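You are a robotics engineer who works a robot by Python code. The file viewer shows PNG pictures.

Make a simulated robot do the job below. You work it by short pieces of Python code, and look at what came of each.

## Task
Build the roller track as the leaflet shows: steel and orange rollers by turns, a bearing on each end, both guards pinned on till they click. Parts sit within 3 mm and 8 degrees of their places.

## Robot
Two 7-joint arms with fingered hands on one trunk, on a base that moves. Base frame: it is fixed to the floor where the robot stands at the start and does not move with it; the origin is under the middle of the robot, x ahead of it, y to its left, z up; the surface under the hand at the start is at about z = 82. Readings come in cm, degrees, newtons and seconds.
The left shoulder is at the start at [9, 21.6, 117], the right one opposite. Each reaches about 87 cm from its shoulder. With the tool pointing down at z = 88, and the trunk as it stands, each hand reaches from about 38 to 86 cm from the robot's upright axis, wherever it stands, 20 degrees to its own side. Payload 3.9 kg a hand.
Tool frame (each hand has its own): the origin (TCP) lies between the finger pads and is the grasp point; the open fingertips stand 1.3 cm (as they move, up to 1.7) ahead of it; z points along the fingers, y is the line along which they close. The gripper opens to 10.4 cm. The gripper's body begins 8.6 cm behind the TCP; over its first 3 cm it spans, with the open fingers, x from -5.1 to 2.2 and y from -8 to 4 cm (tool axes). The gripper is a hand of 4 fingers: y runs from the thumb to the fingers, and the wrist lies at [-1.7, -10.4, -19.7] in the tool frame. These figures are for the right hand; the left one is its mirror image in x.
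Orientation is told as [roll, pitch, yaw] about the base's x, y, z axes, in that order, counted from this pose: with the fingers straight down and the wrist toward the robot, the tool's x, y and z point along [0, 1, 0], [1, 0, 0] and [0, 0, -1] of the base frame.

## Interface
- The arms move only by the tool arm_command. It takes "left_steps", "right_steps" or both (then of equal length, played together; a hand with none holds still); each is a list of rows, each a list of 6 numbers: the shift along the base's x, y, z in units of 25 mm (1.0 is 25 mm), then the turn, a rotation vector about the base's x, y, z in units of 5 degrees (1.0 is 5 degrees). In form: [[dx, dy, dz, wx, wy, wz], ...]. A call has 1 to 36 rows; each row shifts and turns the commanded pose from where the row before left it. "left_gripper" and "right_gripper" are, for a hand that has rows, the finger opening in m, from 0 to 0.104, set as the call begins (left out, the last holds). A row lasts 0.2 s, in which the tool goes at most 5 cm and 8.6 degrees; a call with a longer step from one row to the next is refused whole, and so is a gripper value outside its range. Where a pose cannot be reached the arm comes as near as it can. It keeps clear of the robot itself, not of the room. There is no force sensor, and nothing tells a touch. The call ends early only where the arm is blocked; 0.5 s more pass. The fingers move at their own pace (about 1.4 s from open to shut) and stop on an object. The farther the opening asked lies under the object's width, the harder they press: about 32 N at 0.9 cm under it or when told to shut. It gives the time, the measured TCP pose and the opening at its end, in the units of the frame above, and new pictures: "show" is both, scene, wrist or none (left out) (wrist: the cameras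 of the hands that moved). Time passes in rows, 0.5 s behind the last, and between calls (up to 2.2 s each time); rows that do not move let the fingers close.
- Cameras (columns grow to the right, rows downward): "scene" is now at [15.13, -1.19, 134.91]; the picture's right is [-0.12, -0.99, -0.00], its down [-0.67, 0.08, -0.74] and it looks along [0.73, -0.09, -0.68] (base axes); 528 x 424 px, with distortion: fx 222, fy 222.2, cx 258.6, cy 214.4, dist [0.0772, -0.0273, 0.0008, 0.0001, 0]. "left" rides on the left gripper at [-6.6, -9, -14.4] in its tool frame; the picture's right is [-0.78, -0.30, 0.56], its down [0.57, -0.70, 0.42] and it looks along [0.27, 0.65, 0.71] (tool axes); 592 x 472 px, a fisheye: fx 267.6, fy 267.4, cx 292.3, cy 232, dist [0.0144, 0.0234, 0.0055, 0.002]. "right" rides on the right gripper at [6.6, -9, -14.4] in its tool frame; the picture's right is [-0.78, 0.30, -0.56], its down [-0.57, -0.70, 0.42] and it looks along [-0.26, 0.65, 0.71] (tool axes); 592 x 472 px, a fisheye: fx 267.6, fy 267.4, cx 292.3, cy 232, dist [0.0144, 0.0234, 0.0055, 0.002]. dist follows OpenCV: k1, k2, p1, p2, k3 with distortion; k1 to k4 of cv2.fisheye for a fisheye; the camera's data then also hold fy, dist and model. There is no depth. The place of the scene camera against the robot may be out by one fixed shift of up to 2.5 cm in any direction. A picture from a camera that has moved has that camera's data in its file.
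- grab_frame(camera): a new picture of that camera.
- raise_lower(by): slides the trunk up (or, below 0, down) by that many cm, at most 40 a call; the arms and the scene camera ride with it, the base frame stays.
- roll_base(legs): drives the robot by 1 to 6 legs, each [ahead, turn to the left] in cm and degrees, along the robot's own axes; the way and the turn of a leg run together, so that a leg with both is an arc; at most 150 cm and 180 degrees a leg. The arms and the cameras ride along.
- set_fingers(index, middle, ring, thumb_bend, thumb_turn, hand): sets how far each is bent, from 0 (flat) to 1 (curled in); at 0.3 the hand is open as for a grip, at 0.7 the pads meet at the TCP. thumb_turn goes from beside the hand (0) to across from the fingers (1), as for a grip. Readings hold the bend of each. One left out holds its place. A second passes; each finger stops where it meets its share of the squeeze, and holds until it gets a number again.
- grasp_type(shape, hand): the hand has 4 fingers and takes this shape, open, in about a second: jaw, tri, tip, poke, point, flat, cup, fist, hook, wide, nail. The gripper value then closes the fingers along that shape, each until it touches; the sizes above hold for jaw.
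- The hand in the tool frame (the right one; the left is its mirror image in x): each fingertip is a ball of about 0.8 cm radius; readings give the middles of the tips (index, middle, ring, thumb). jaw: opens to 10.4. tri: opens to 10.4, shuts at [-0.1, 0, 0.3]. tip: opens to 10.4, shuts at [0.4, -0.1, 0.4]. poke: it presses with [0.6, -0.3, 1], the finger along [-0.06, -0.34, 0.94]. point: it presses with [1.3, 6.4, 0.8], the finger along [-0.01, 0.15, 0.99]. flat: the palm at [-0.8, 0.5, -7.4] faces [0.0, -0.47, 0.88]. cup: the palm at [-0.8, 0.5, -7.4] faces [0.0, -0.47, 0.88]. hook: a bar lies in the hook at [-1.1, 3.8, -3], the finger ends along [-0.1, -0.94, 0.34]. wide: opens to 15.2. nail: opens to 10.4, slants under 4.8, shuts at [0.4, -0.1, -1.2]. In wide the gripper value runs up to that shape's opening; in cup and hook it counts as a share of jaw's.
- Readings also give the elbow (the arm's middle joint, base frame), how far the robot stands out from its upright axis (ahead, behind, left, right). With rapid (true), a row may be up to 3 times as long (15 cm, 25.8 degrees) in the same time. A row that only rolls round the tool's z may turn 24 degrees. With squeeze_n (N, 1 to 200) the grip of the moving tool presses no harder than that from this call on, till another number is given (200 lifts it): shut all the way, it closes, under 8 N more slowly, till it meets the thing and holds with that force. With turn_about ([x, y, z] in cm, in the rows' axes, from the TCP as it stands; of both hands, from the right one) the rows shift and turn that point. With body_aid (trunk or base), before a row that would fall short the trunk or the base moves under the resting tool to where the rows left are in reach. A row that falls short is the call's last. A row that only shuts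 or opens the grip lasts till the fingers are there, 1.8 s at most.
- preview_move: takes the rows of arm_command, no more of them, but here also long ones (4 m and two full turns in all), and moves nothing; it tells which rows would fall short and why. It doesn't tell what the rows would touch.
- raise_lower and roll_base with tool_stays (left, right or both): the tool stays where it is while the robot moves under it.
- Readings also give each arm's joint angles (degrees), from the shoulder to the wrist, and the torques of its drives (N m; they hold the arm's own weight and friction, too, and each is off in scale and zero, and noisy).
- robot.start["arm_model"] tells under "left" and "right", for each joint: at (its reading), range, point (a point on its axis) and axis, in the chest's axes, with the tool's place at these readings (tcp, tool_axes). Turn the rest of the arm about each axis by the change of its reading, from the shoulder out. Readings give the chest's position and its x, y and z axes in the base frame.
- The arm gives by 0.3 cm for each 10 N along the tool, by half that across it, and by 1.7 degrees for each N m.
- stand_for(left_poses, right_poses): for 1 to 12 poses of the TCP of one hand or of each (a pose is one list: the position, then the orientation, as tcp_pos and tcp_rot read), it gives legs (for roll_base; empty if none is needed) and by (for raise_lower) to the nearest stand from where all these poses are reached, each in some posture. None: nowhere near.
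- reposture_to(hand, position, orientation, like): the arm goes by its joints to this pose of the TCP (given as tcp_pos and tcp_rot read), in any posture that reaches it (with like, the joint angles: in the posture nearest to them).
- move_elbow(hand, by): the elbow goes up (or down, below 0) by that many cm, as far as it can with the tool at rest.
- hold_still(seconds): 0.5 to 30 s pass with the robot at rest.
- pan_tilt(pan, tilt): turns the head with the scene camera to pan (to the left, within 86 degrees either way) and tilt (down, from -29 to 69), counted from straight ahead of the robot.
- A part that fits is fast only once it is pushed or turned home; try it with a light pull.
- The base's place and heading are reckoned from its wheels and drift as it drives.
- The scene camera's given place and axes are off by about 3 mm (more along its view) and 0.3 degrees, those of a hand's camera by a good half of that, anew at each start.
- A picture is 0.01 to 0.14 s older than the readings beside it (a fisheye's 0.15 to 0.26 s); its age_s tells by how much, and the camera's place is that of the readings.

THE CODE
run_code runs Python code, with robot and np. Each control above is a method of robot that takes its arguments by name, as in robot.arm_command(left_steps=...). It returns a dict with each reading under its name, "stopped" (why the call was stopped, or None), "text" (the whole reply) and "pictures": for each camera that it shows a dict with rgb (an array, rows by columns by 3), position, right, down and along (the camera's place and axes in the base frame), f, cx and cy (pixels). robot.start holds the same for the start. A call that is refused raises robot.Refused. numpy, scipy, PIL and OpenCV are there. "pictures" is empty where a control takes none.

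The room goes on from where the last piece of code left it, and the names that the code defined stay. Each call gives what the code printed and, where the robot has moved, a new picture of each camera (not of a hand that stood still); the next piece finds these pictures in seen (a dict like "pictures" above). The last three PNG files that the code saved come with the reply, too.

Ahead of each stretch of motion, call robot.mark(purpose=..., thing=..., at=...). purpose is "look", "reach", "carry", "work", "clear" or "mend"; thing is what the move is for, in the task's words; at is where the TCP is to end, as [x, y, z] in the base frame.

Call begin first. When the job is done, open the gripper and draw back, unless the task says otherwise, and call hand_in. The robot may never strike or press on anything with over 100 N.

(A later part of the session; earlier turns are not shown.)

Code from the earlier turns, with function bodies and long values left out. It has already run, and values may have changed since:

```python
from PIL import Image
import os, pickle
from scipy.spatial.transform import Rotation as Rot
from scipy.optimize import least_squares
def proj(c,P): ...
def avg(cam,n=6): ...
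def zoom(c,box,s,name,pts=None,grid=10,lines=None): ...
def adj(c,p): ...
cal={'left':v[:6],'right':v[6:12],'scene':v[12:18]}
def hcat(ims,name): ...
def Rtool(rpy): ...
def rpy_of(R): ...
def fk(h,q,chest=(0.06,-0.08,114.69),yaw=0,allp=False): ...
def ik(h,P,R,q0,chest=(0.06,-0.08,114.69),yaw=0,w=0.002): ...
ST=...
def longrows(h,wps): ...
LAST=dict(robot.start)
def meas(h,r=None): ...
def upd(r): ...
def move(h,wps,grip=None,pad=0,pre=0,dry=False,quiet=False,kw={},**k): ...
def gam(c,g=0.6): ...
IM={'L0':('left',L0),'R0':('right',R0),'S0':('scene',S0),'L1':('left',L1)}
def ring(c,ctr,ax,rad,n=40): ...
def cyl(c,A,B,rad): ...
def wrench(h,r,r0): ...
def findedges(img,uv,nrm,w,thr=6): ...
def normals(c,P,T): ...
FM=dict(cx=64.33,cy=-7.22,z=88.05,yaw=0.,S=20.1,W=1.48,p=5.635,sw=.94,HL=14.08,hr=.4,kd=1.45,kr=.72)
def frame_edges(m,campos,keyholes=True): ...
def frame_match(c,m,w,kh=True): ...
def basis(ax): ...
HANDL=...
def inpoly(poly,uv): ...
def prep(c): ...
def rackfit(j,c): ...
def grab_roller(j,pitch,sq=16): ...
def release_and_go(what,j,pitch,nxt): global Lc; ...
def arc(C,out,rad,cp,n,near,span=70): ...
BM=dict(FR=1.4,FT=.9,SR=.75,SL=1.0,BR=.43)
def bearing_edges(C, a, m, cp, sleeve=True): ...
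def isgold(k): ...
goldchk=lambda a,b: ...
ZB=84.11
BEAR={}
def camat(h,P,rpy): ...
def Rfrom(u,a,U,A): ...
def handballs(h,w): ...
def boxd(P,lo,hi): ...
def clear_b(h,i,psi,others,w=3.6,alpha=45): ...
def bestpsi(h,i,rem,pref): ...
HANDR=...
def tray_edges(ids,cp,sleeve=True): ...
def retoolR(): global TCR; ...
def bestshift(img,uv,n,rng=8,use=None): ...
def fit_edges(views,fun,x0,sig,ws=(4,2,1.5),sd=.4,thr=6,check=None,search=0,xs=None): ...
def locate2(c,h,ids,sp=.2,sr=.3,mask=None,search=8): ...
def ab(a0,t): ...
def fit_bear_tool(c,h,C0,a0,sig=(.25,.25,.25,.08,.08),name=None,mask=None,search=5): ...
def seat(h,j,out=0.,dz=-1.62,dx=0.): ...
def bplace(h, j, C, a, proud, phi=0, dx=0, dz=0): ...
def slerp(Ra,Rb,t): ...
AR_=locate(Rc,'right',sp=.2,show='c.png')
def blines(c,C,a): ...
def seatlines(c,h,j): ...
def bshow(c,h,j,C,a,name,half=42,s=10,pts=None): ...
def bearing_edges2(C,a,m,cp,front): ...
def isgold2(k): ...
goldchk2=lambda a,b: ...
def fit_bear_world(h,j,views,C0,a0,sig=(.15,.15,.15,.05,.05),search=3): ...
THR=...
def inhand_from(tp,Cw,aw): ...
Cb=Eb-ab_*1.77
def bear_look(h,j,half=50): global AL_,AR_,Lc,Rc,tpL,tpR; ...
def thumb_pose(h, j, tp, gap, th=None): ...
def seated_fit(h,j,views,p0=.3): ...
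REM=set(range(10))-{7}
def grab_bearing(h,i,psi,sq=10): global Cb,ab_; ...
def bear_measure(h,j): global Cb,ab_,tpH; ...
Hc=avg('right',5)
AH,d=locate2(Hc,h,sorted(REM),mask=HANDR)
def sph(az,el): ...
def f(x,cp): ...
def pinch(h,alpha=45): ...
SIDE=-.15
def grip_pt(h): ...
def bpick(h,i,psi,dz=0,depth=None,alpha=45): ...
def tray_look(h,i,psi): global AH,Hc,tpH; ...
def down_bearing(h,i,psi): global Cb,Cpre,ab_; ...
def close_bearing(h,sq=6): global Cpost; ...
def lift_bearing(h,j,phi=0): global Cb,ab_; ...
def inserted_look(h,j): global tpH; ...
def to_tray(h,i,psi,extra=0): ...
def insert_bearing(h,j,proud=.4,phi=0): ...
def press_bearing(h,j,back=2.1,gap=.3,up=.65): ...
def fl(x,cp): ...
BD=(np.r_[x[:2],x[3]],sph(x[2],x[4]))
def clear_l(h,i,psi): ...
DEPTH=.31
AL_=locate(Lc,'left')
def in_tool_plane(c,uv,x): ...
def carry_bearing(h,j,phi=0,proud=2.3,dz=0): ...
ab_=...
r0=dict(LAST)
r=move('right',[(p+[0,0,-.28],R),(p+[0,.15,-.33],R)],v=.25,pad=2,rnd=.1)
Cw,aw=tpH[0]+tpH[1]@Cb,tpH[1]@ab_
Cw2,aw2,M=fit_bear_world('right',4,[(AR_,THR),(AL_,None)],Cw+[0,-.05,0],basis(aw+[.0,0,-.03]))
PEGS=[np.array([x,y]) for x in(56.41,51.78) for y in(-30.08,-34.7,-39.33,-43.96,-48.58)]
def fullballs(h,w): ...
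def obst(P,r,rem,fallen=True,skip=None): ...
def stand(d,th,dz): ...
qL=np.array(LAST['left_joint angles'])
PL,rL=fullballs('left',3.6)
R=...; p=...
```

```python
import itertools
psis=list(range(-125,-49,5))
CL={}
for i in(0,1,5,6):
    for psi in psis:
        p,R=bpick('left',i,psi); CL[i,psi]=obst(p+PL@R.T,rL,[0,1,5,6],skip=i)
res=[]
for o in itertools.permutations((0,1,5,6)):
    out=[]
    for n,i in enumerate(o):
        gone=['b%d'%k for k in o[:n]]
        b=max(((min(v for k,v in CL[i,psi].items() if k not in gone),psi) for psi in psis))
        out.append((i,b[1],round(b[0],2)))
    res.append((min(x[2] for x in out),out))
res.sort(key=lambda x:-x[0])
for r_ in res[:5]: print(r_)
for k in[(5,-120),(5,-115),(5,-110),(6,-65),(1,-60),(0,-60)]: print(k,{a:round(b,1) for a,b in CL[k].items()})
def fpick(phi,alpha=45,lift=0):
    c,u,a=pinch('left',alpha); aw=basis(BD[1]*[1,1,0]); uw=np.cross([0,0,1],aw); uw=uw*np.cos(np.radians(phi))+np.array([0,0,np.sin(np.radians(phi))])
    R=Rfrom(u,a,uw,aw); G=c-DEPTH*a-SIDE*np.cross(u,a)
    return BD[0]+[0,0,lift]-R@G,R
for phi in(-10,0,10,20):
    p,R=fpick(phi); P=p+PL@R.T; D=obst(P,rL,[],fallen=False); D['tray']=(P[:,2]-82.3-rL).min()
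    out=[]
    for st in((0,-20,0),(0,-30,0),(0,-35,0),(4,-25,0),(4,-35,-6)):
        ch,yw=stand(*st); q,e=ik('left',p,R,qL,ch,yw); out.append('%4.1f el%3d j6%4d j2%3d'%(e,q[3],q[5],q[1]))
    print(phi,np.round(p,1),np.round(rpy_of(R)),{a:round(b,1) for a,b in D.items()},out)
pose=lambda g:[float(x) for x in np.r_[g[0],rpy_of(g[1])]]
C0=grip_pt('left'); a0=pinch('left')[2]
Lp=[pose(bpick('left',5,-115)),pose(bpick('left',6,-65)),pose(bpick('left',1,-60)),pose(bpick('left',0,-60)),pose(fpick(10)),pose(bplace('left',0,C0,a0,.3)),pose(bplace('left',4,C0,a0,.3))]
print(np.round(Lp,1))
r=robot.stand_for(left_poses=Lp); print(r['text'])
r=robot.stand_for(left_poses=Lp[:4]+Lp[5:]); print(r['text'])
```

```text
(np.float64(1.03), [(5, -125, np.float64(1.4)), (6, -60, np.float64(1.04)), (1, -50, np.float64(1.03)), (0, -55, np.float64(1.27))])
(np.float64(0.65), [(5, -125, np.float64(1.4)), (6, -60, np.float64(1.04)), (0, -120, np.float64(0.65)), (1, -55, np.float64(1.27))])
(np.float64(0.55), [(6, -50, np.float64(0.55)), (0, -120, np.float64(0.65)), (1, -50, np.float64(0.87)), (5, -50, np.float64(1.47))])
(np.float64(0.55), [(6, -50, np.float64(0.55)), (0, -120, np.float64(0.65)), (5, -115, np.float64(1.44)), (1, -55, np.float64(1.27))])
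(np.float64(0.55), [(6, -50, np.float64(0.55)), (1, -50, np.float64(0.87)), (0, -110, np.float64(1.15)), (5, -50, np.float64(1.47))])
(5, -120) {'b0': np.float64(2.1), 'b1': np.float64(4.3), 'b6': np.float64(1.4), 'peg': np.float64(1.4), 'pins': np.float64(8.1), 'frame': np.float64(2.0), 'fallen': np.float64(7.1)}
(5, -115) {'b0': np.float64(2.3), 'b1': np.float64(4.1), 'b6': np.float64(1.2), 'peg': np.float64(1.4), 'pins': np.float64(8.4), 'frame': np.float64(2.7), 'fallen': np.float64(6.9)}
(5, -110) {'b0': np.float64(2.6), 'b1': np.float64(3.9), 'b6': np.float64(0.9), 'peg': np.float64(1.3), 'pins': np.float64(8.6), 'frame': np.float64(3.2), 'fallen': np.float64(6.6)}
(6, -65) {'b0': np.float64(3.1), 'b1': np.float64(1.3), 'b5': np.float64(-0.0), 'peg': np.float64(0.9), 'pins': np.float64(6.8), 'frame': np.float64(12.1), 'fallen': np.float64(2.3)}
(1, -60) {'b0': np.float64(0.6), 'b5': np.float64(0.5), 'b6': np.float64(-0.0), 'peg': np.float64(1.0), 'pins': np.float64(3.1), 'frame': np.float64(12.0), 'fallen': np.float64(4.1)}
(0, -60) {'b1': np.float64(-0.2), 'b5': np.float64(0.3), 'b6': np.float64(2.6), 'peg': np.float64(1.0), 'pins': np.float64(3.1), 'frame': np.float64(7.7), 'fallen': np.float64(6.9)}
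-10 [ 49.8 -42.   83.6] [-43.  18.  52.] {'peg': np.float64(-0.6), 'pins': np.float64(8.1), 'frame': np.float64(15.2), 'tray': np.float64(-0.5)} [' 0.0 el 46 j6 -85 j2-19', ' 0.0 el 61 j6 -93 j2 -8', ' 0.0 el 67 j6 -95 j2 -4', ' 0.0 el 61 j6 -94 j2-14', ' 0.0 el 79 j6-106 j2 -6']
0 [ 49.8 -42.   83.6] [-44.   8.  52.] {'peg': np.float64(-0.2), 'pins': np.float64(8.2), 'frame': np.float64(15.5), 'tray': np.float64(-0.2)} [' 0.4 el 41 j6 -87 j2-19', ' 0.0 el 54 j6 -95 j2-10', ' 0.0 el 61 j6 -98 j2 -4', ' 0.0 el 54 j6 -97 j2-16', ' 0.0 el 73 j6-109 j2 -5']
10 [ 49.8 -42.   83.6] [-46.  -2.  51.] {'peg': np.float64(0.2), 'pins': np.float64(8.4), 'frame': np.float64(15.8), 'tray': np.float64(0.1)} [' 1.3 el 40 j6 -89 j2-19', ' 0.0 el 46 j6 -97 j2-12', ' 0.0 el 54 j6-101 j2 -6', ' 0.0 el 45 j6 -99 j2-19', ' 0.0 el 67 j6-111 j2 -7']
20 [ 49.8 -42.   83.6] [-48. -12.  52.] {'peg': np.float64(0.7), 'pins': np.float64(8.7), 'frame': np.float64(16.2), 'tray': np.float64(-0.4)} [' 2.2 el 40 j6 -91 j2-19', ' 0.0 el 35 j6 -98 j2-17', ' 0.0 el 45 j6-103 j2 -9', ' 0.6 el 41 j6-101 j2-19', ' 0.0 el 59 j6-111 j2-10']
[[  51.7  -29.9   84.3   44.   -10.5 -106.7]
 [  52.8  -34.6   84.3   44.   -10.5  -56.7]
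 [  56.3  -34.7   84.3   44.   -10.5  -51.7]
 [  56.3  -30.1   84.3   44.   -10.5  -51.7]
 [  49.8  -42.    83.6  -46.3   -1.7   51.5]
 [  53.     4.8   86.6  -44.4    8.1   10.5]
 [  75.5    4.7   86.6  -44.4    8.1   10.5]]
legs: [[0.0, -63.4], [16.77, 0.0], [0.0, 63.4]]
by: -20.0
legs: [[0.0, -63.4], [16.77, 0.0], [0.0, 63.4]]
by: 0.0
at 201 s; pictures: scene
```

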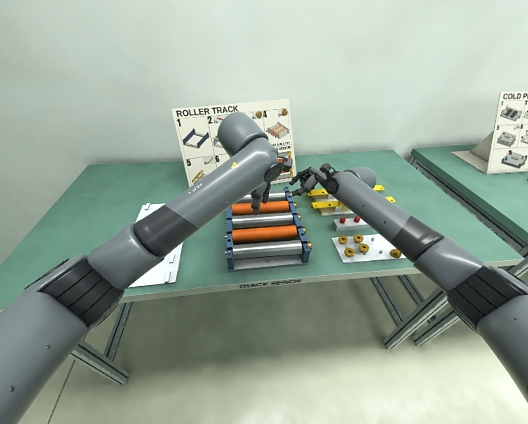

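```python
G={'5':bpick('left',5,-115),'6':bpick('left',6,-65),'1':bpick('left',1,-60),'0':bpick('left',0,-65),'f45':fpick(10),'f55':fpick(10,55),'p0':bplace('left',0,C0,a0,.3),'p4':bplace('left',4,C0,a0,.3)}
for st in((0,-30,0),(0,-40,0),(0,-50,0),(4,-40,0),(0,-40,-6)):
    ch,yw=stand(*st); print(st)
    for k,g in G.items():
        q,e=ik('left',*g,qL,ch,yw); pts=fk('left',q,ch,yw,True)[2]; el=Rot.from_euler('z',-yw,degrees=True).apply(pts[3]-ch)
        print('  ',k,round(e,1),np.round(q).astype(int),'elbow',np.round(el),'z',round(pts[3][2]))
for al in(45,55,65):
    for phi in(0,5,10,15):
        p,R=fpick(phi,al); P=p+PL@R.T; D=obst(P,rL,[],fallen=False); D['tray']=(P[:,2]-82.3-rL).min(); print(al,phi,{a:round(float(b),1) for a,b in D.items()})
```

```text
(0, -30, 0)
   5 0.0 [ 36  44 -64 109   2 -34   8] elbow [ 25.  39. -16.] z 98
   6 0.0 [ 58  17 -80  83  -3 -85  51] elbow [ 34.  24. -14.] z 101
   1 0.0 [ 60  15 -79  75  -1 -84  52] elbow [ 34.  22. -13.] z 101
   0 0.0 [ 54  26 -77  90  -5 -82  48] elbow [ 32.  29. -15.] z 100
   f45 0.0 [ 57 -13 -68  47  -7 -98 167] elbow [ 29.  10. -16.] z 99
   f55 0.0 [ 64 -17 -66  38   5 -99 160] elbow [ 29.   7. -13.] z 102
   p0 0.0 [-41  59   4 141  22 -40 101] elbow [ -6.  46. -11.] z 104
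   p4 0.0 [ 12  24  19  98  35 -69  48] elbow [ 16.  35. -25.] z 90
(0, -40, 0)
   5 0.0 [ 24  55 -55 116  -2 -35  12] elbow [ 19.  44. -16.] z 99
   6 0.0 [ 51  30 -75  93  -5 -90  52] elbow [ 32.  31. -15.] z 100
   1 0.0 [ 53  29 -74  87  -3 -89  52] elbow [ 32.  30. -14.] z 100
   0 0.0 [ 46  38 -71 100  -7 -86  49] elbow [ 29.  35. -15.] z 100
   f45 0.0 [  47   -1  -59   62  -15 -105  164] elbow [ 29.  16. -19.] z 96
   f55 0.0 [  52   -3  -57   56   -7 -108  158] elbow [ 30.  15. -17.] z 98
   p0 0.6 [-63  57  16 141  13 -27 112] elbow [-13.  44.  -5.] z 110
   p4 0.0 [  5  21  34 103  36 -73  43] elbow [ 12.  34. -26.] z 89
(0, -50, 0)
   5 0.0 [  7  63 -41 122  -7 -35  16] elbow [ 12.  47. -15.] z 100
   6 0.0 [ 43  42 -69 103  -7 -94  53] elbow [ 28.  37. -15.] z 100
   1 0.0 [ 44  41 -67  97  -4 -93  54] elbow [ 29.  37. -15.] z 100
   0 0.0 [ 36  50 -64 109  -8 -89  51] elbow [ 24.  41. -15.] z 100
   f45 0.0 [  38    9  -51   74  -20 -109  162] elbow [ 27.  22. -22.] z 93
   f55 0.0 [  40    3  -43   68  -21 -112  151] elbow [ 28.  19. -21.] z 94
   p0 2.9 [-63  30  28 141  51 -35  67] elbow [-19.  34. -11.] z 104
   p4 0.0 [  0  19  50 106  38 -77  39] elbow [  9.  34. -27.] z 88
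(4, -40, 0)
   5 0.0 [ 22  56 -57 122  -8 -39  16] elbow [ 18.  44. -16.] z 99
   6 0.0 [ 50  30 -77  99  -6 -96  53] elbow [ 31.  31. -15.] z 99
   1 0.0 [ 52  29 -75  93  -4 -95  54] elbow [ 32.  30. -15.] z 100
   0 0.0 [ 45  39 -74 106  -9 -92  51] elbow [ 29.  35. -15.] z 99
   f45 0.0 [  43   -2  -60   68  -18 -109  164] elbow [ 28.  16. -21.] z 94
   f55 0.0 [  45   -7  -53   62  -18 -112  155] elbow [ 28.  14. -20.] z 95
   p0 3.1 [-63  46   9 141   6 -24 106] elbow [-16.  40.  -8.] z 107
   p4 0.0 [  1  16  37 111  35 -76  42] elbow [ 10.  32. -27.] z 87
(0, -40, -6)
   5 0.0 [ 28  59 -51 124   8 -41   8] elbow [ 21.  45. -13.] z 95
   6 0.0 [ 55  32 -71  99  -1 -95  47] elbow [ 33.  31. -13.] z 96
   1 0.0 [ 56  31 -70  93   1 -94  48] elbow [ 33.  30. -12.] z 96
   0 0.0 [ 49  40 -67 106  -3 -91  44] elbow [ 30.  36. -13.] z 95
   f45 0.0 [  49    0  -55   68  -16 -110  158] elbow [ 30.  17. -18.] z 91
   f55 0.0 [  51   -8  -44   60  -21 -112  147] elbow [ 30.  13. -17.] z 92
   p0 3.6 [  27  -20   63  141    9 -112   14] elbow [ 20.  14. -25.] z 84
   p4 0.0 [ 10  23  37 107  34 -82  45] elbow [ 15.  35. -25.] z 84
45 0 {'peg': -0.2, 'pins': 8.2, 'frame': 15.5, 'tray': -0.2}
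45 5 {'peg': 0.0, 'pins': 8.3, 'frame': 15.7, 'tray': -0.0}
45 10 {'peg': 0.2, 'pins': 8.4, 'frame': 15.8, 'tray': 0.1}
45 15 {'peg': 0.4, 'pins': 8.5, 'frame': 16.0, 'tray': -0.2}
55 0 {'peg': -0.1, 'pins': 8.1, 'frame': 15.8, 'tray': 0.5}
55 5 {'peg': 0.1, 'pins': 8.2, 'frame': 16.0, 'tray': 0.3}
55 10 {'peg': 0.3, 'pins': 8.4, 'frame': 16.3, 'tray': 0.0}
55 15 {'peg': 0.5, 'pins': 8.5, 'frame': 16.6, 'tray': -0.2}
65 0 {'peg': -0.0, 'pins': 8.0, 'frame': 16.2, 'tray': 0.5}
65 5 {'peg': 0.1, 'pins': 8.1, 'frame': 16.6, 'tray': 0.2}
65 10 {'peg': 0.4, 'pins': 8.3, 'frame': 16.9, 'tray': -0.0}
65 15 {'peg': 0.5, 'pins': 8.5, 'frame': 17.3, 'tray': -0.2}
at 201 s; pictures: none, as the robot has not moved
```

```python
robot.mark(purpose='clear',thing='bearing',at=[62,-41,99])
p,R=ST['right']
move('right',[(p+[-.3,-2.8,1.6],R,1.5),(p+[-4,-8,8],slerp(R,Rtool([0,0,0]),.35)),((62,-41,99),(0,0,0))],pad=2)
IM['RG']=avg('right',6) if isinstance(IM,dict) else None
def inbase(g,th,b=(0.37,-0.06)):
    Q=Rot.from_euler('z',-th,degrees=True).as_matrix(); b=np.array([b[0],b[1],0])
    return Q@(g[0]-b)+b,Q@g[1]
up=lambda g,z:(g[0]+[0,0,z],g[1])
for th in(-20,-25,-30):
    print('== turn',th)
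    for k,seq in(('5',[up(G['5'],5),G['5']]),('6',[up(G['6'],5),G['6']]),('1',[up(G['1'],5),G['1']]),('f',[up(G['f45'],8),G['f45']]),('p0',[up(bplace('left',0,C0,a0,.3,-15),8),bplace('left',0,C0,a0,.3,-15)])):
        r=robot.preview_move(left_steps=longrows('left',[inbase(g,th) for g in seq])); print(k,r['text'][:260].replace('\n',' '))
```

```text
right t 204.1 tcp [ 62.07 -40.85  99.06] [0.4, 0.2, -0.2] err [0.07 0.15 0.06] [ 0.4  0.2 -0.2] w 3.13 stopped None
== turn -20
5 every row is in reach left fingertips at the last pose, as now bent (base frame): [[58.7, -13.7, 84.0], [60.1, -13.4, 85.3], [57.2, -8.9, 90.0], [58.9, -7.6, 83.5]]
6 every row is in reach left fingertips at the last pose, as now bent (base frame): [[63.8, -16.8, 84.0], [64.4, -15.5, 85.3], [59.1, -14.8, 90.0], [59.2, -12.6, 83.5]]
1 every row is in reach left fingertips at the last pose, as now bent (base frame): [[67.2, -15.4, 84.0], [67.8, -14.1, 85.3], [62.4, -13.9, 90.0], [62.3, -11.7, 83.5]]
f left hand would fall short: row 1, 2 (row 1: the arm would meet the robot's body; short by 1.2 cm and 7.0 degrees; the last pose is in reach with the trunk moved by -20.0 cm; with body_aid the robot looks for a place from which the rows are in reach) left fing
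p0 every row is in reach left fingertips at the last pose, as now bent (base frame): [[51.1, 23.2, 85.7], [49.9, 24.2, 84.5], [45.3, 27.5, 88.8], [45.8, 20.8, 87.6]]
== turn -25
5 every row is in reach left fingertips at the last pose, as now bent (base frame): [[59.7, -8.6, 84.0], [61.1, -8.1, 85.3], [57.8, -3.9, 90.0], [59.4, -2.4, 83.5]]
6 every row is in reach left fingertips at the last pose, as now bent (base frame): [[65.0, -11.2, 84.0], [65.5, -9.8, 85.3], [60.2, -9.6, 90.0], [60.1, -7.5, 83.5]]
1 every row is in reach left fingertips at the last pose, as now bent (base frame): [[68.3, -9.6, 84.0], [68.7, -8.2, 85.3], [63.4, -8.4, 90.0], [63.1, -6.3, 83.5]]
f left hand would fall short: row 2 (row 2: the arm would meet the robot's body; short by 2.1 cm and 0.0 degrees; the last pose is in reach with the trunk moved by -10.0 cm; with body_aid the robot looks for a place from which the rows are in reach) left fingert
p0 every row is in reach left fingertips at the last pose, as now bent (base frame): [[48.9, 27.5, 85.7], [47.6, 28.4, 84.5], [42.7, 31.3, 88.8], [43.8, 24.7, 87.6]]
== turn -30
5 every row is in reach left fingertips at the last pose, as now bent (base frame): [[60.2, -3.4, 84.0], [61.5, -2.8, 85.3], [57.9, 1.1, 90.0], [59.3, 2.7, 83.5]]
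6 every row is in reach left fingertips at the last pose, as now bent (base frame): [[65.7, -5.5, 84.0], [66.1, -4.1, 85.3], [60.8, -4.4, 90.0], [60.5, -2.2, 83.5]]
1 every row is in reach left fingertips at the last pose, as now bent (base frame): [[68.9, -3.6, 84.0], [69.2, -2.2, 85.3], [63.9, -2.9, 90.0], [63.4, -0.8, 83.5]]
f every row is in reach left fingertips at the last pose, as now bent (base frame): [[65.5, -8.8, 84.0], [64.2, -8.6, 82.6], [58.2, -11.5, 85.1], [64.0, -14.8, 83.3]]
p0 every row is in reach left fingertips at the last pose, as now bent (base frame): [[46.3, 31.6, 85.7], [45.0, 32.4, 84.5], [39.8, 34.9, 88.8], [41.5, 28.3, 87.6]]
at 204 s; pictures: scene, right
```

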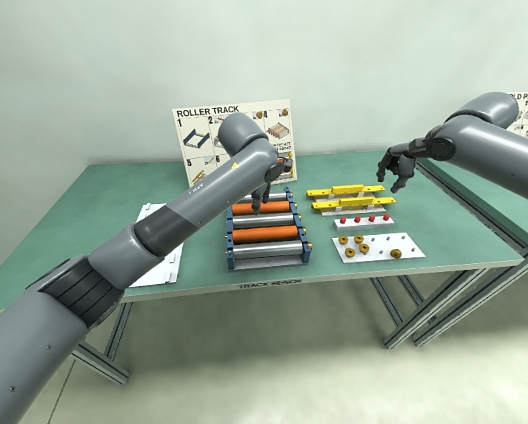

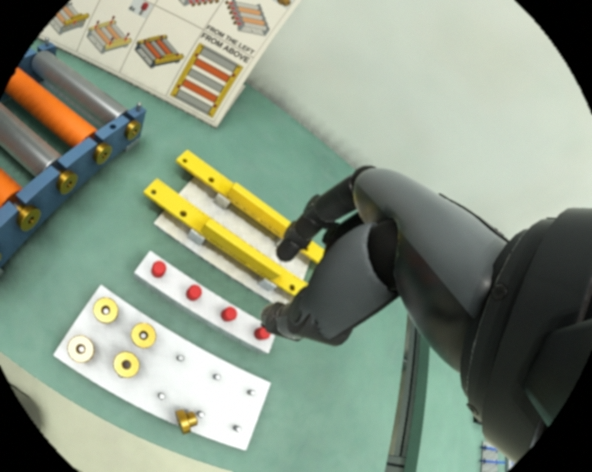

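```python
mid=lambda a,b,t,z:(np.r_[(a[0]*(1-t)+b[0]*t)[:2],z],slerp(a[1],b[1],t))
PH={0:-15,1:-8,2:0,3:0,4:0}
for th in(-30,):
  for k,j in(('5',0),('6',1),('1',2),('0',3),('f45',4)):
    g=G[k]; pl=bplace('left',j,C0,a0,.3,PH[j])
    seq=[up(g,6),g,up(g,5),mid(g,pl,.5,95),(pl[0]+[0,4,5],pl[1]),pl]
    r=robot.preview_move(left_steps=longrows('left',[inbase(x,th) for x in seq])); print(th,k,j,r['text'][:200].split('left fingertips')[0])
Sb=avg('scene',6); Lb=avg('left',4)
zoom(gam(IM['RG'],.9),(30,130,340,460),3.4,'a.png')
```

```text
-30 5 0 every row is in reach

-30 6 1 every row is in reach

-30 1 2 every row is in reach

-30 0 3 every row is in reach

-30 f45 4 every row is in reach
at 204 s; pictures: scene, a.png
```

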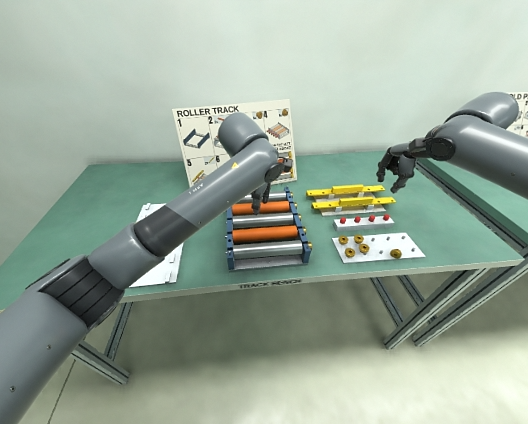

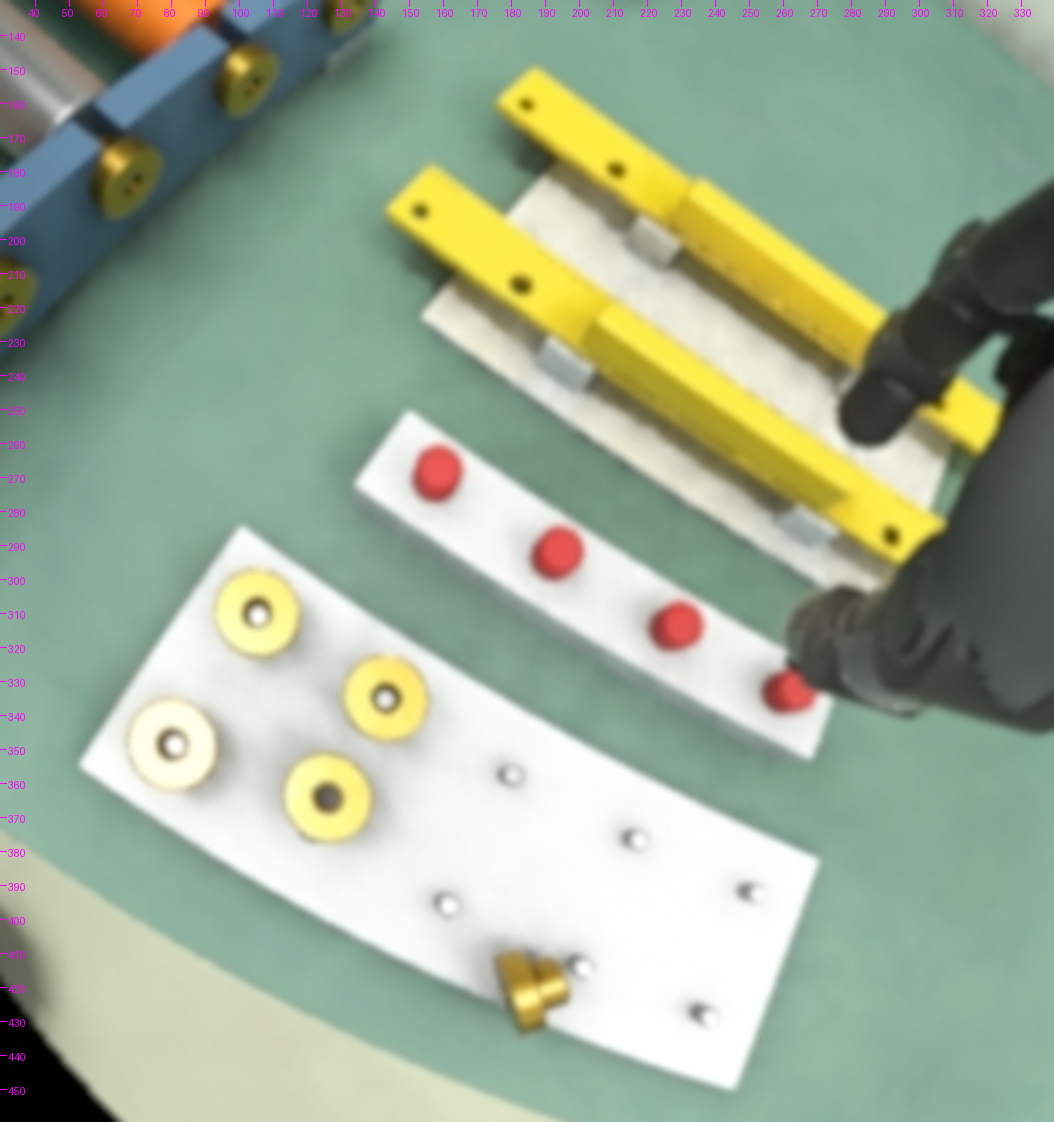

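```python
import copy
OLD=dict(FM=copy.deepcopy(FM),BEAR=copy.deepcopy(BEAR),BD=copy.deepcopy(BD),PEGS=copy.deepcopy(PEGS))
robot.mark(purpose='reach',thing='bearing',at=[float(x) for x in np.round(G['5'][0],1)])
upd(robot.grasp_type(shape='tip',hand='left'))
r=upd(robot.roll_base(legs=[[0,-30]])); print(r['text'][:1500])
for h in('left','right'): ST[h]=meas(h)
```

```text
time: 207.4
left_tcp_pos: [51.37, -35.26, 94.86]
left_tcp_rot: [-0.1, 9.9, -48.9]
left_gripper_width: 9.89
left_shape: tip
left_bend: [0.32, 0.93, 0.95, 0.3, 0.98]
left_fingertips: [[-1.21, 5.8, 0.24], [1.16, -0.35, -4.59], [2.98, -0.67, -5.39], [0.05, -6.01, 0.01]]
left_joint angles: [60.6, 16.0, -44.2, 85.9, 38.8, -91.1, 40.9]
left_joint torques: [16.54, 1.0, 7.78, 7.38, -1.32, 0.55, 0.13]
left_elbow: [41.81, 3.37, 103.43]
right_tcp_pos: [34.64, -65.72, 99.1]
right_tcp_rot: [0.1, 0.2, -29.0]
right_gripper_width: 3.13
right_shape: tip
right_bend: [0.58, 0.93, 0.95, 0.58, 1.0]
right_fingertips: [[0.91, 2.25, 0.4], [-1.07, -0.42, -4.59], [-3.0, -0.65, -5.4], [0.01, -2.59, 0.28]]
right_joint angles: [34.0, 83.9, -28.0, 103.9, 71.0, -62.3, 30.5]
right_joint torques: [12.98, 10.51, 12.02, -0.67, -1.29, 0.53, 0.15]
right_elbow: [-8.65, -52.09, 114.41]
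trunk travel left (down, up): [-60.1, 33.9]
robot x, y, heading: [0.13, -0.03, -28.8]
stands out: [68.3, 23.8, 30.2, 56.4]
chest position: [-0.0, -0.12, 114.78]
chest axes: [[0.876, -0.4823, 0.0], [0.4823, 0.876, 0.0005], [-0.0002, -0.0004, 1.0]]
head pan, tilt: [-6.7, 42.5]
at 207 s; pictures: scene, right, left
```

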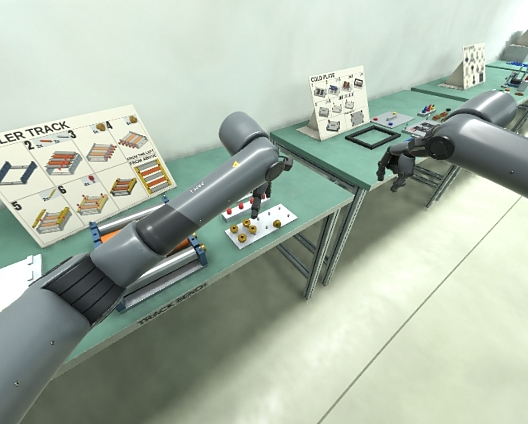

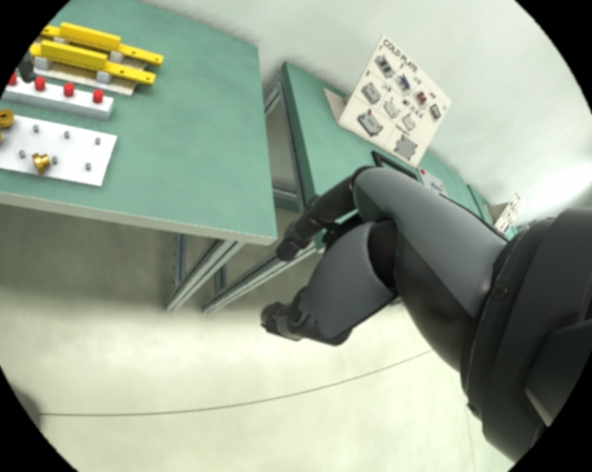

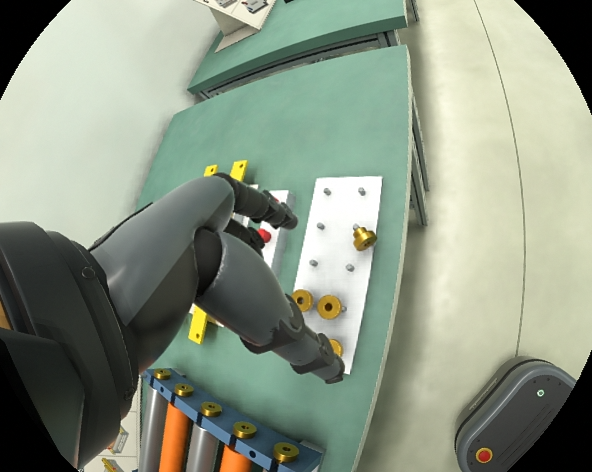

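```python
Lc=avg('left',4); Rc=avg('right',6); Sc=avg('scene',6)
A=adj(Lc,cal['left'])
def overlay(A,box,s,name):
    P,T=frame_edges(FM,A['position']); pts=np.vstack([proj(A,P),proj(A,np.array([[q[0],q[1],83.3] for q in PEGS]))])
    L=[]
    for k in REM: L+=[ring(A,BEAR[k],np.array([0,0,1.]),1.3)]
    L+=[ring(A,BD[0],BD[1],1.3)]
    zoom(gam(A,.8),box,s,name,pts=pts,lines=L)
overlay(A,(130,160,410,472),3.6,'a.png')
overlay(adj(Rc,cal['right']),(0,20,180,200),5,'b.png')
```

```text
at 207 s; pictures: a.png, b.png
```

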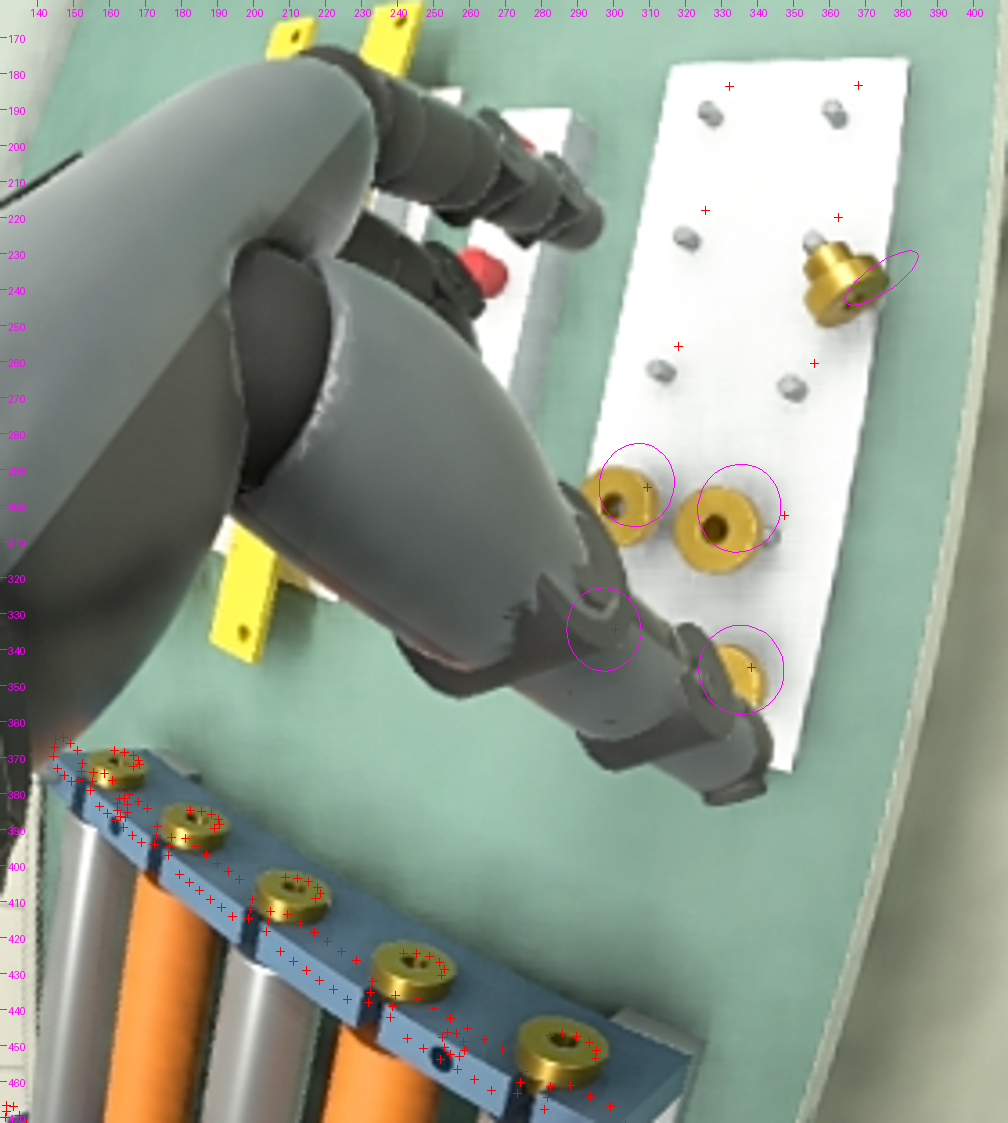

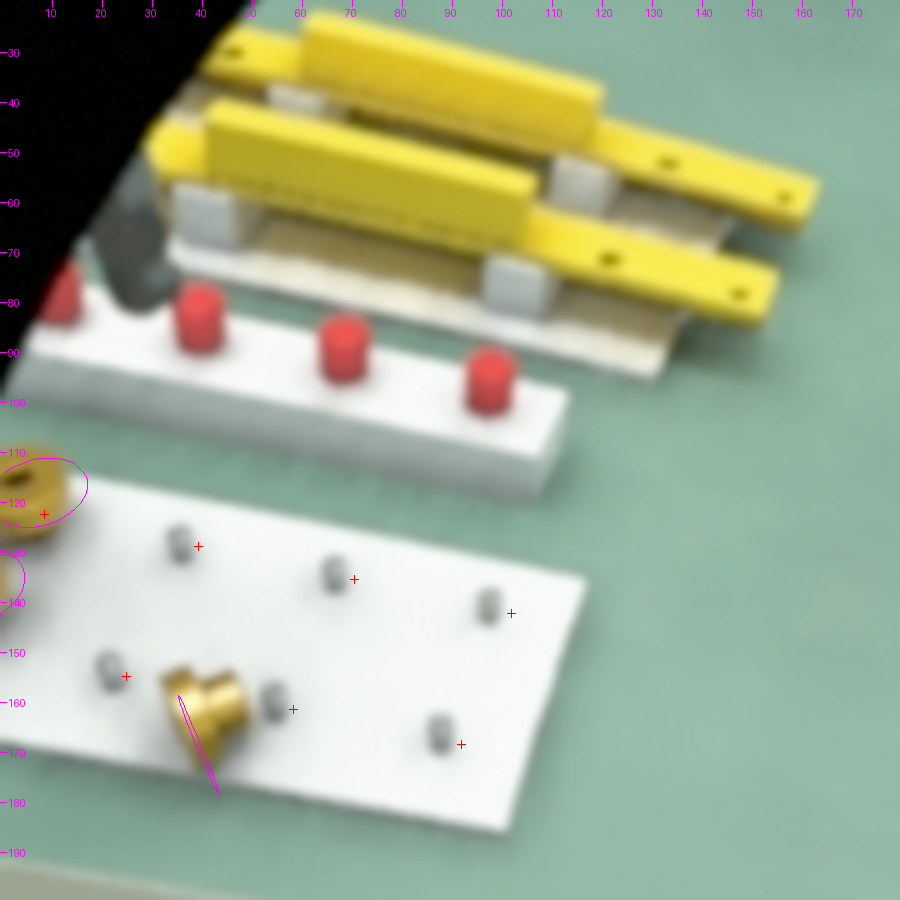

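```python
WT=np.zeros(3)   # old world -> reported frame: dx,dy,dyaw
def wT(P,w=None):
    w=WT if w is None else w
    return Rot.from_euler('z',w[2],degrees=True).apply(P)+[w[0],w[1],0]
def wD(v,w=None):
    w=WT if w is None else w
    return Rot.from_euler('z',w[2],degrees=True).apply(v)
def setworld(w):
    global WT,BD,PEGS
    WT=np.array(w,float); c=wT([OLD['FM']['cx'],OLD['FM']['cy'],0]); FM.update(cx=c[0],cy=c[1],yaw=OLD['FM']['yaw']+WT[2])
    for k in OLD['BEAR']: BEAR[k]=wT(OLD['BEAR'][k])
    BD=(wT(OLD['BD'][0]),wD(OLD['BD'][1])); PEGS=[wT([q[0],q[1],0])[:2] for q in OLD['PEGS']]
def register(views,w0,ids=(),masks=None,it=(4,2,1.3)):
    w=np.array(w0,float)
    for wd in it:
        setworld(w); Q=[]
        for vi,A in enumerate(views):
            prep(A); e,n,ok=frame_match(A,FM,wd,False); P,T=frame_edges(FM,A['position'],False); Q.append((A,P[ok],e[ok],n[ok]))
            if ids:
                P,T=tray_edges(ids,A['position']); uv,n=normals(A,P,T); e,ok,ca,cb=findedges(prep(A),uv,n,wd,5); ok&=goldchk(ca,cb)
                if masks: ok&=~inpoly(masks[vi],uv)
                Q.append((A,P[ok],e[ok],n[ok]))
        inv=lambda P: Rot.from_euler('z',-w[2],degrees=True).apply(P-[w[0],w[1],0]) if len(P) else P
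        Q=[(A,inv(P),e,n) for A,P,e,n in Q if len(P)]
        f=lambda x: np.concatenate([((proj(A,wT(P,x[:3])+[0,0,x[3]])-e)*n).sum(1)/.4 for A,P,e,n in Q]+[(x[:3]-w0)/[.4,.4,1],[x[3]/.1]])
        s=least_squares(f,np.r_[w,0],loss='cauchy',f_scale=1.5); w=s.x[:3]
        print([len(q[1]) for q in Q],np.round(s.x,2),'med',np.round(np.median(np.abs(s.fun))*.4,2))
    setworld(w); return w
register([A],[0,0,1.],ids=[1,6])
overlay(A,(130,160,410,472),3.6,'a.png')
```

```text
[68, 92] [ 0.07 -0.15  0.99 -0.07] med 0.23
[73, 91] [ 0.05 -0.18  1.01 -0.06] med 0.19
[74, 89] [ 0.06 -0.15  0.99 -0.06] med 0.17
at 207 s; pictures: a.png
```

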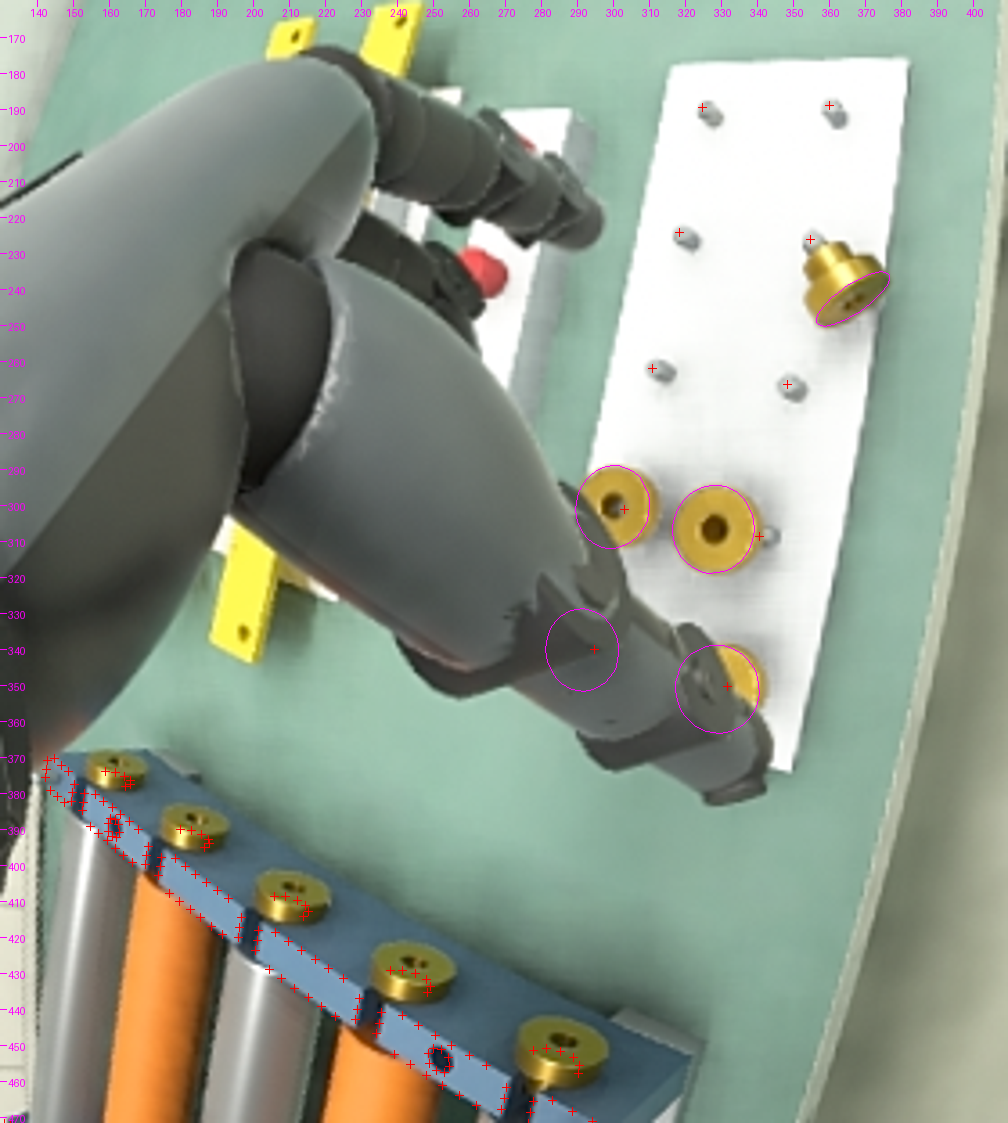

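```python
HANDL0=HANDL; HANDL=HANDR*[-1,1]+[584.6,0]; THL=THR*[-1,1]+[584.6,0]
g=bpick('left',5,-115,3.5); p,R=ST['left']
move('left',[(g[0]+[0,-1,3],slerp(R,g[1],.8)),(g[0],g[1],1.6)],grip=3.6,pad=2)
tray_look('left',5,-115)
L=[]
for k in REM: L+=cyl(AH,BEAR[k],BEAR[k]-[0,0,.8],1.3)
zoom(gam(Hc,.8),(180,100,480,420),3.4,'a.png',lines=L+[np.vstack([HANDL,HANDL[:1]])])
```

```text
left t 210.4 tcp [ 52.4  -29.16  87.85] [44.0, -10.7, -106.8] err [0.08 0.03 0.03] [-0.14  0.08 -0.1 ] w 3.57 stopped None
Traceback (most recent call last):
  File "code72", line 5, in tray_look
    Hc=avg(h,4); AH,d=locate2(Hc,h,sorted(REM),mask=HANDR if h=='right' else HANDL); tpH=toolpose(AH,h)
                      ~~~~~~~^^^^^^^^^^^^^^^^^^^^^^^^^^^^^^^^^^^^^^^^^^^^^^^^^^^^^^
  File "code55", line 32, in locate2
    d,sg,q,M=fit_edges([(adj(c,cal[h]),mask)],f,np.zeros(6),[sp]*3+[sr]*3,ws=(2.5,2,1.5),sd=.7,thr=4,check=goldchk,search=search)
             ~~~~~~~~~^^^^^^^^^^^^^^^^^^^^^^^^^^^^^^^^^^^^^^^^^^^^^^^^^^^^^^^^^^^^^^^^^^^^^^^^^^^^^^^^^^^^^^^^^^^^^^^^^^^^^^^^^^^
  File "code55", line 13, in fit_edges
    P,T=fun(x,c['position']);uv,n=normals(c,P,T); vis=np.ones(len(uv),bool) if mask is None else ~inpoly(mask,uv)
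                                                                                                  ~~~~~~^^^^^^^^^
  File "code25", line 24, in inpoly
    def inpoly(poly,uv): return np.array([cv2.pointPolygonTest(poly,(float(u),float(v)),False)>=0 for u,v in uv])
                                          ~~~~~~~~~~~~~~~~~~~~^^^^^^^^^^^^^^^^^^^^^^^^^^^^^^^^
cv2.error: OpenCV(4.12.0) /io/opencv/modules/imgproc/src/geometry.cpp:105: error: (-215:Assertion failed) total >= 0 && (depth == CV_32S || depth == CV_32F) in function 'pointPolygonTest'
at 210 s; pictures: scene, left
```

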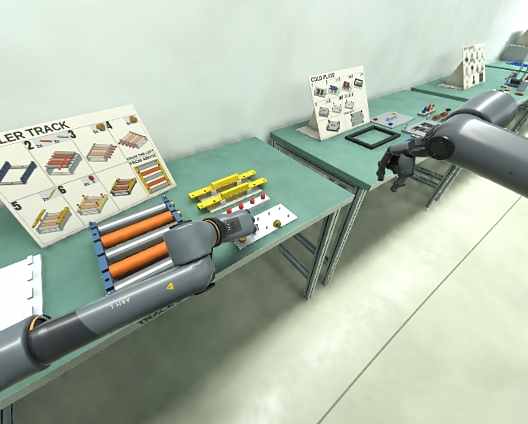

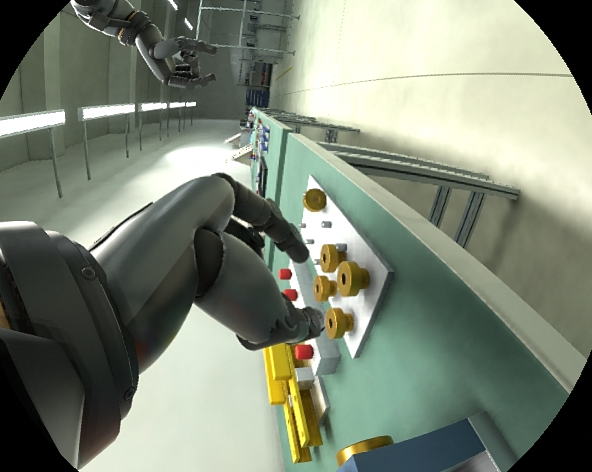

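```python
HANDL=(HANDR*[-1,1]+[584.6,0]).astype(np.float32); THL=(THR*[-1,1]+[584.6,0]).astype(np.float32)
tray_look('left',5,-115)
L=[]
for k in REM: L+=cyl(AH,BEAR[k],BEAR[k]-[0,0,.8],1.3)
zoom(gam(Hc,.8),(230,160,410,360),5.5,'a.png',lines=L+[np.vstack([HANDL,HANDL[:1]])])
```

```text
locate2 (192, 0.28) d [ 0.27  0.07 -0.31  0.06  0.02  0.05]
true-cmd [ 0.14  0.48 -0.21] true-read [-0.02  0.41 -0.22] [-0.87, 2.48, 0.36] [0.1, -2.65, 0.28]
at 210 s; pictures: a.png
```

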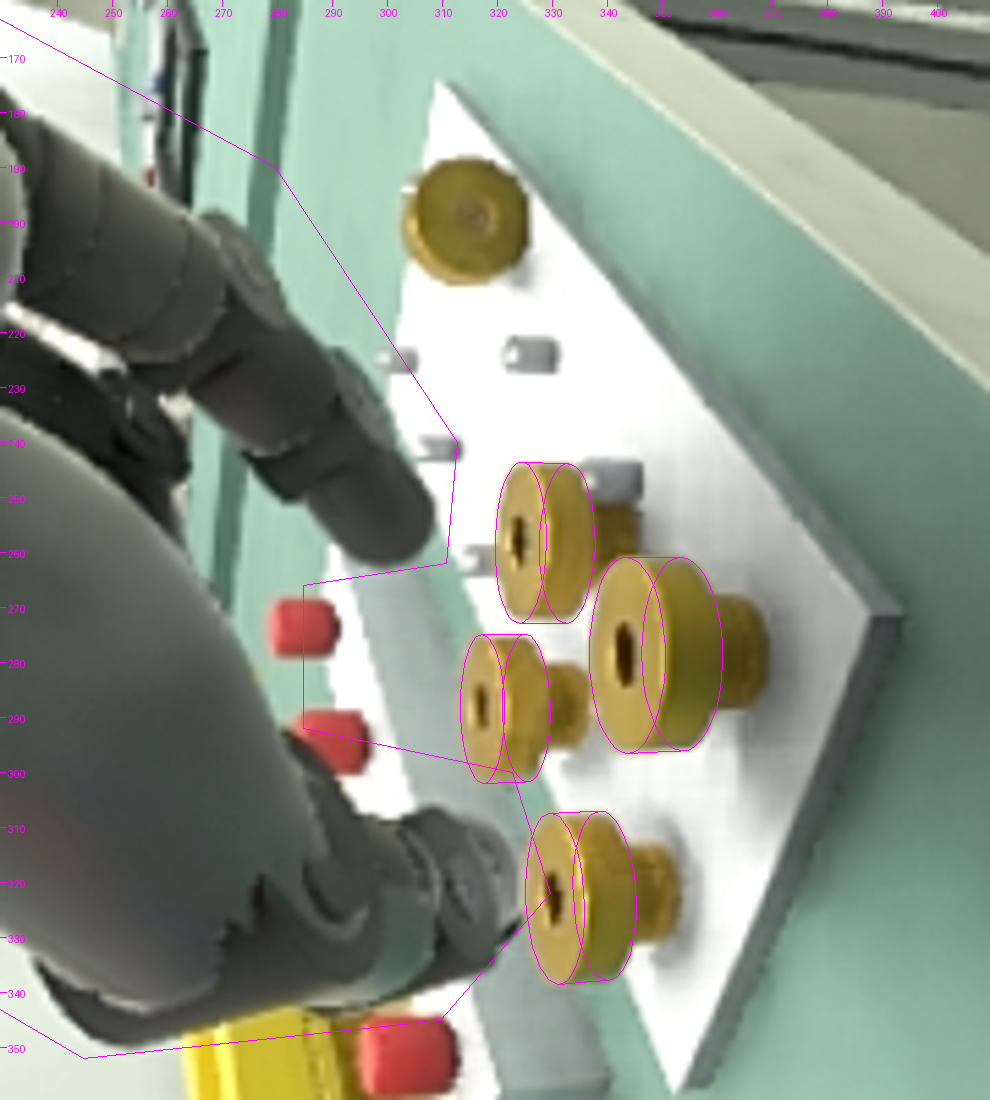

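```python
def joint_fit(views,ids,masks,d0s):
    # both left views, camera errors, bearing places and sizes free
    nv=len(views); x0=np.r_[np.zeros(6*nv),np.zeros(2*len(ids)),0,0]; sig=np.r_[([.25]*3+[.2]*3)*nv,[.06]*(2*len(ids)),.05,.05]
    x=x0.copy(); x[:6*nv]=np.concatenate(d0s)
    def geo(x,cp):
        m=dict(BM); m['FR']+=x[-2]; m['SR']+=x[-1]
        E=[bearing_edges(BEAR[k]+np.r_[x[6*nv+2*n:6*nv+2*n+2],0],(0,0,-1),m,cp,True) for n,k in enumerate(ids)]
        return np.vstack([e[0] for e in E]),np.vstack([e[1] for e in E])
    for w in(2,1.5,1.3):
        M=[]
        for vi,c in enumerate(views):
            a=adj(c,cal['left']+x[6*vi:6*vi+6]); P,T=geo(x,c['position']); uv,n=normals(a,P,T); e,ok,ca,cb=findedges(prep(c),uv,n,w,5); ok&=goldchk(ca,cb)&~inpoly(masks[vi],uv); M.append((e,n,ok))
        def res(x):
            r=[(x-x0)/sig]
            for vi,(c,(e,n,ok)) in enumerate(zip(views,M)):
                a=adj(c,cal['left']+x[6*vi:6*vi+6]); q=((proj(a,geo(x,c['position'])[0][ok])-e[ok])*n[ok]).sum(1)/.5; r.append(np.sign(q)*1.5*np.sqrt(np.log1p((q/1.5)**2)))
            return np.concatenate(r)
        s=least_squares(res,x,max_nfev=20); x=s.x
    print(np.round(x,2)); print(np.round(np.sqrt(np.diag(np.linalg.inv(s.jac.T@s.jac))),2)); return x
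x=joint_fit([Hc],[0,1,5,6],[HANDL],[np.array([.27,.07,-.31,.06,.02,.05])])
P,T=frame_edges(FM,AH['position'],False)
L=[]
for q in PEGS: L+=cyl(AH,np.r_[q,82.35],np.r_[q,83.3],.35)
L+=cyl(AH,seat('right',0,0),seat('right',0,.8),1.3)+[ring(AH,BD[0],BD[1],1.3)]
zoom(gam(Hc,.8),(280,170,520,472),4,'a.png',lines=L,pts=proj(AH,P))
```

```text
[ 0.26  0.06 -0.31  0.06  0.01 -0.04  0.02  0.01  0.01 -0.03 -0.    0.
 -0.02 -0.01 -0.02 -0.03]
[0.07 0.08 0.12 0.18 0.15 0.16 0.04 0.04 0.04 0.04 0.04 0.04 0.04 0.04
 0.01 0.01]
at 210 s; pictures: a.png
```

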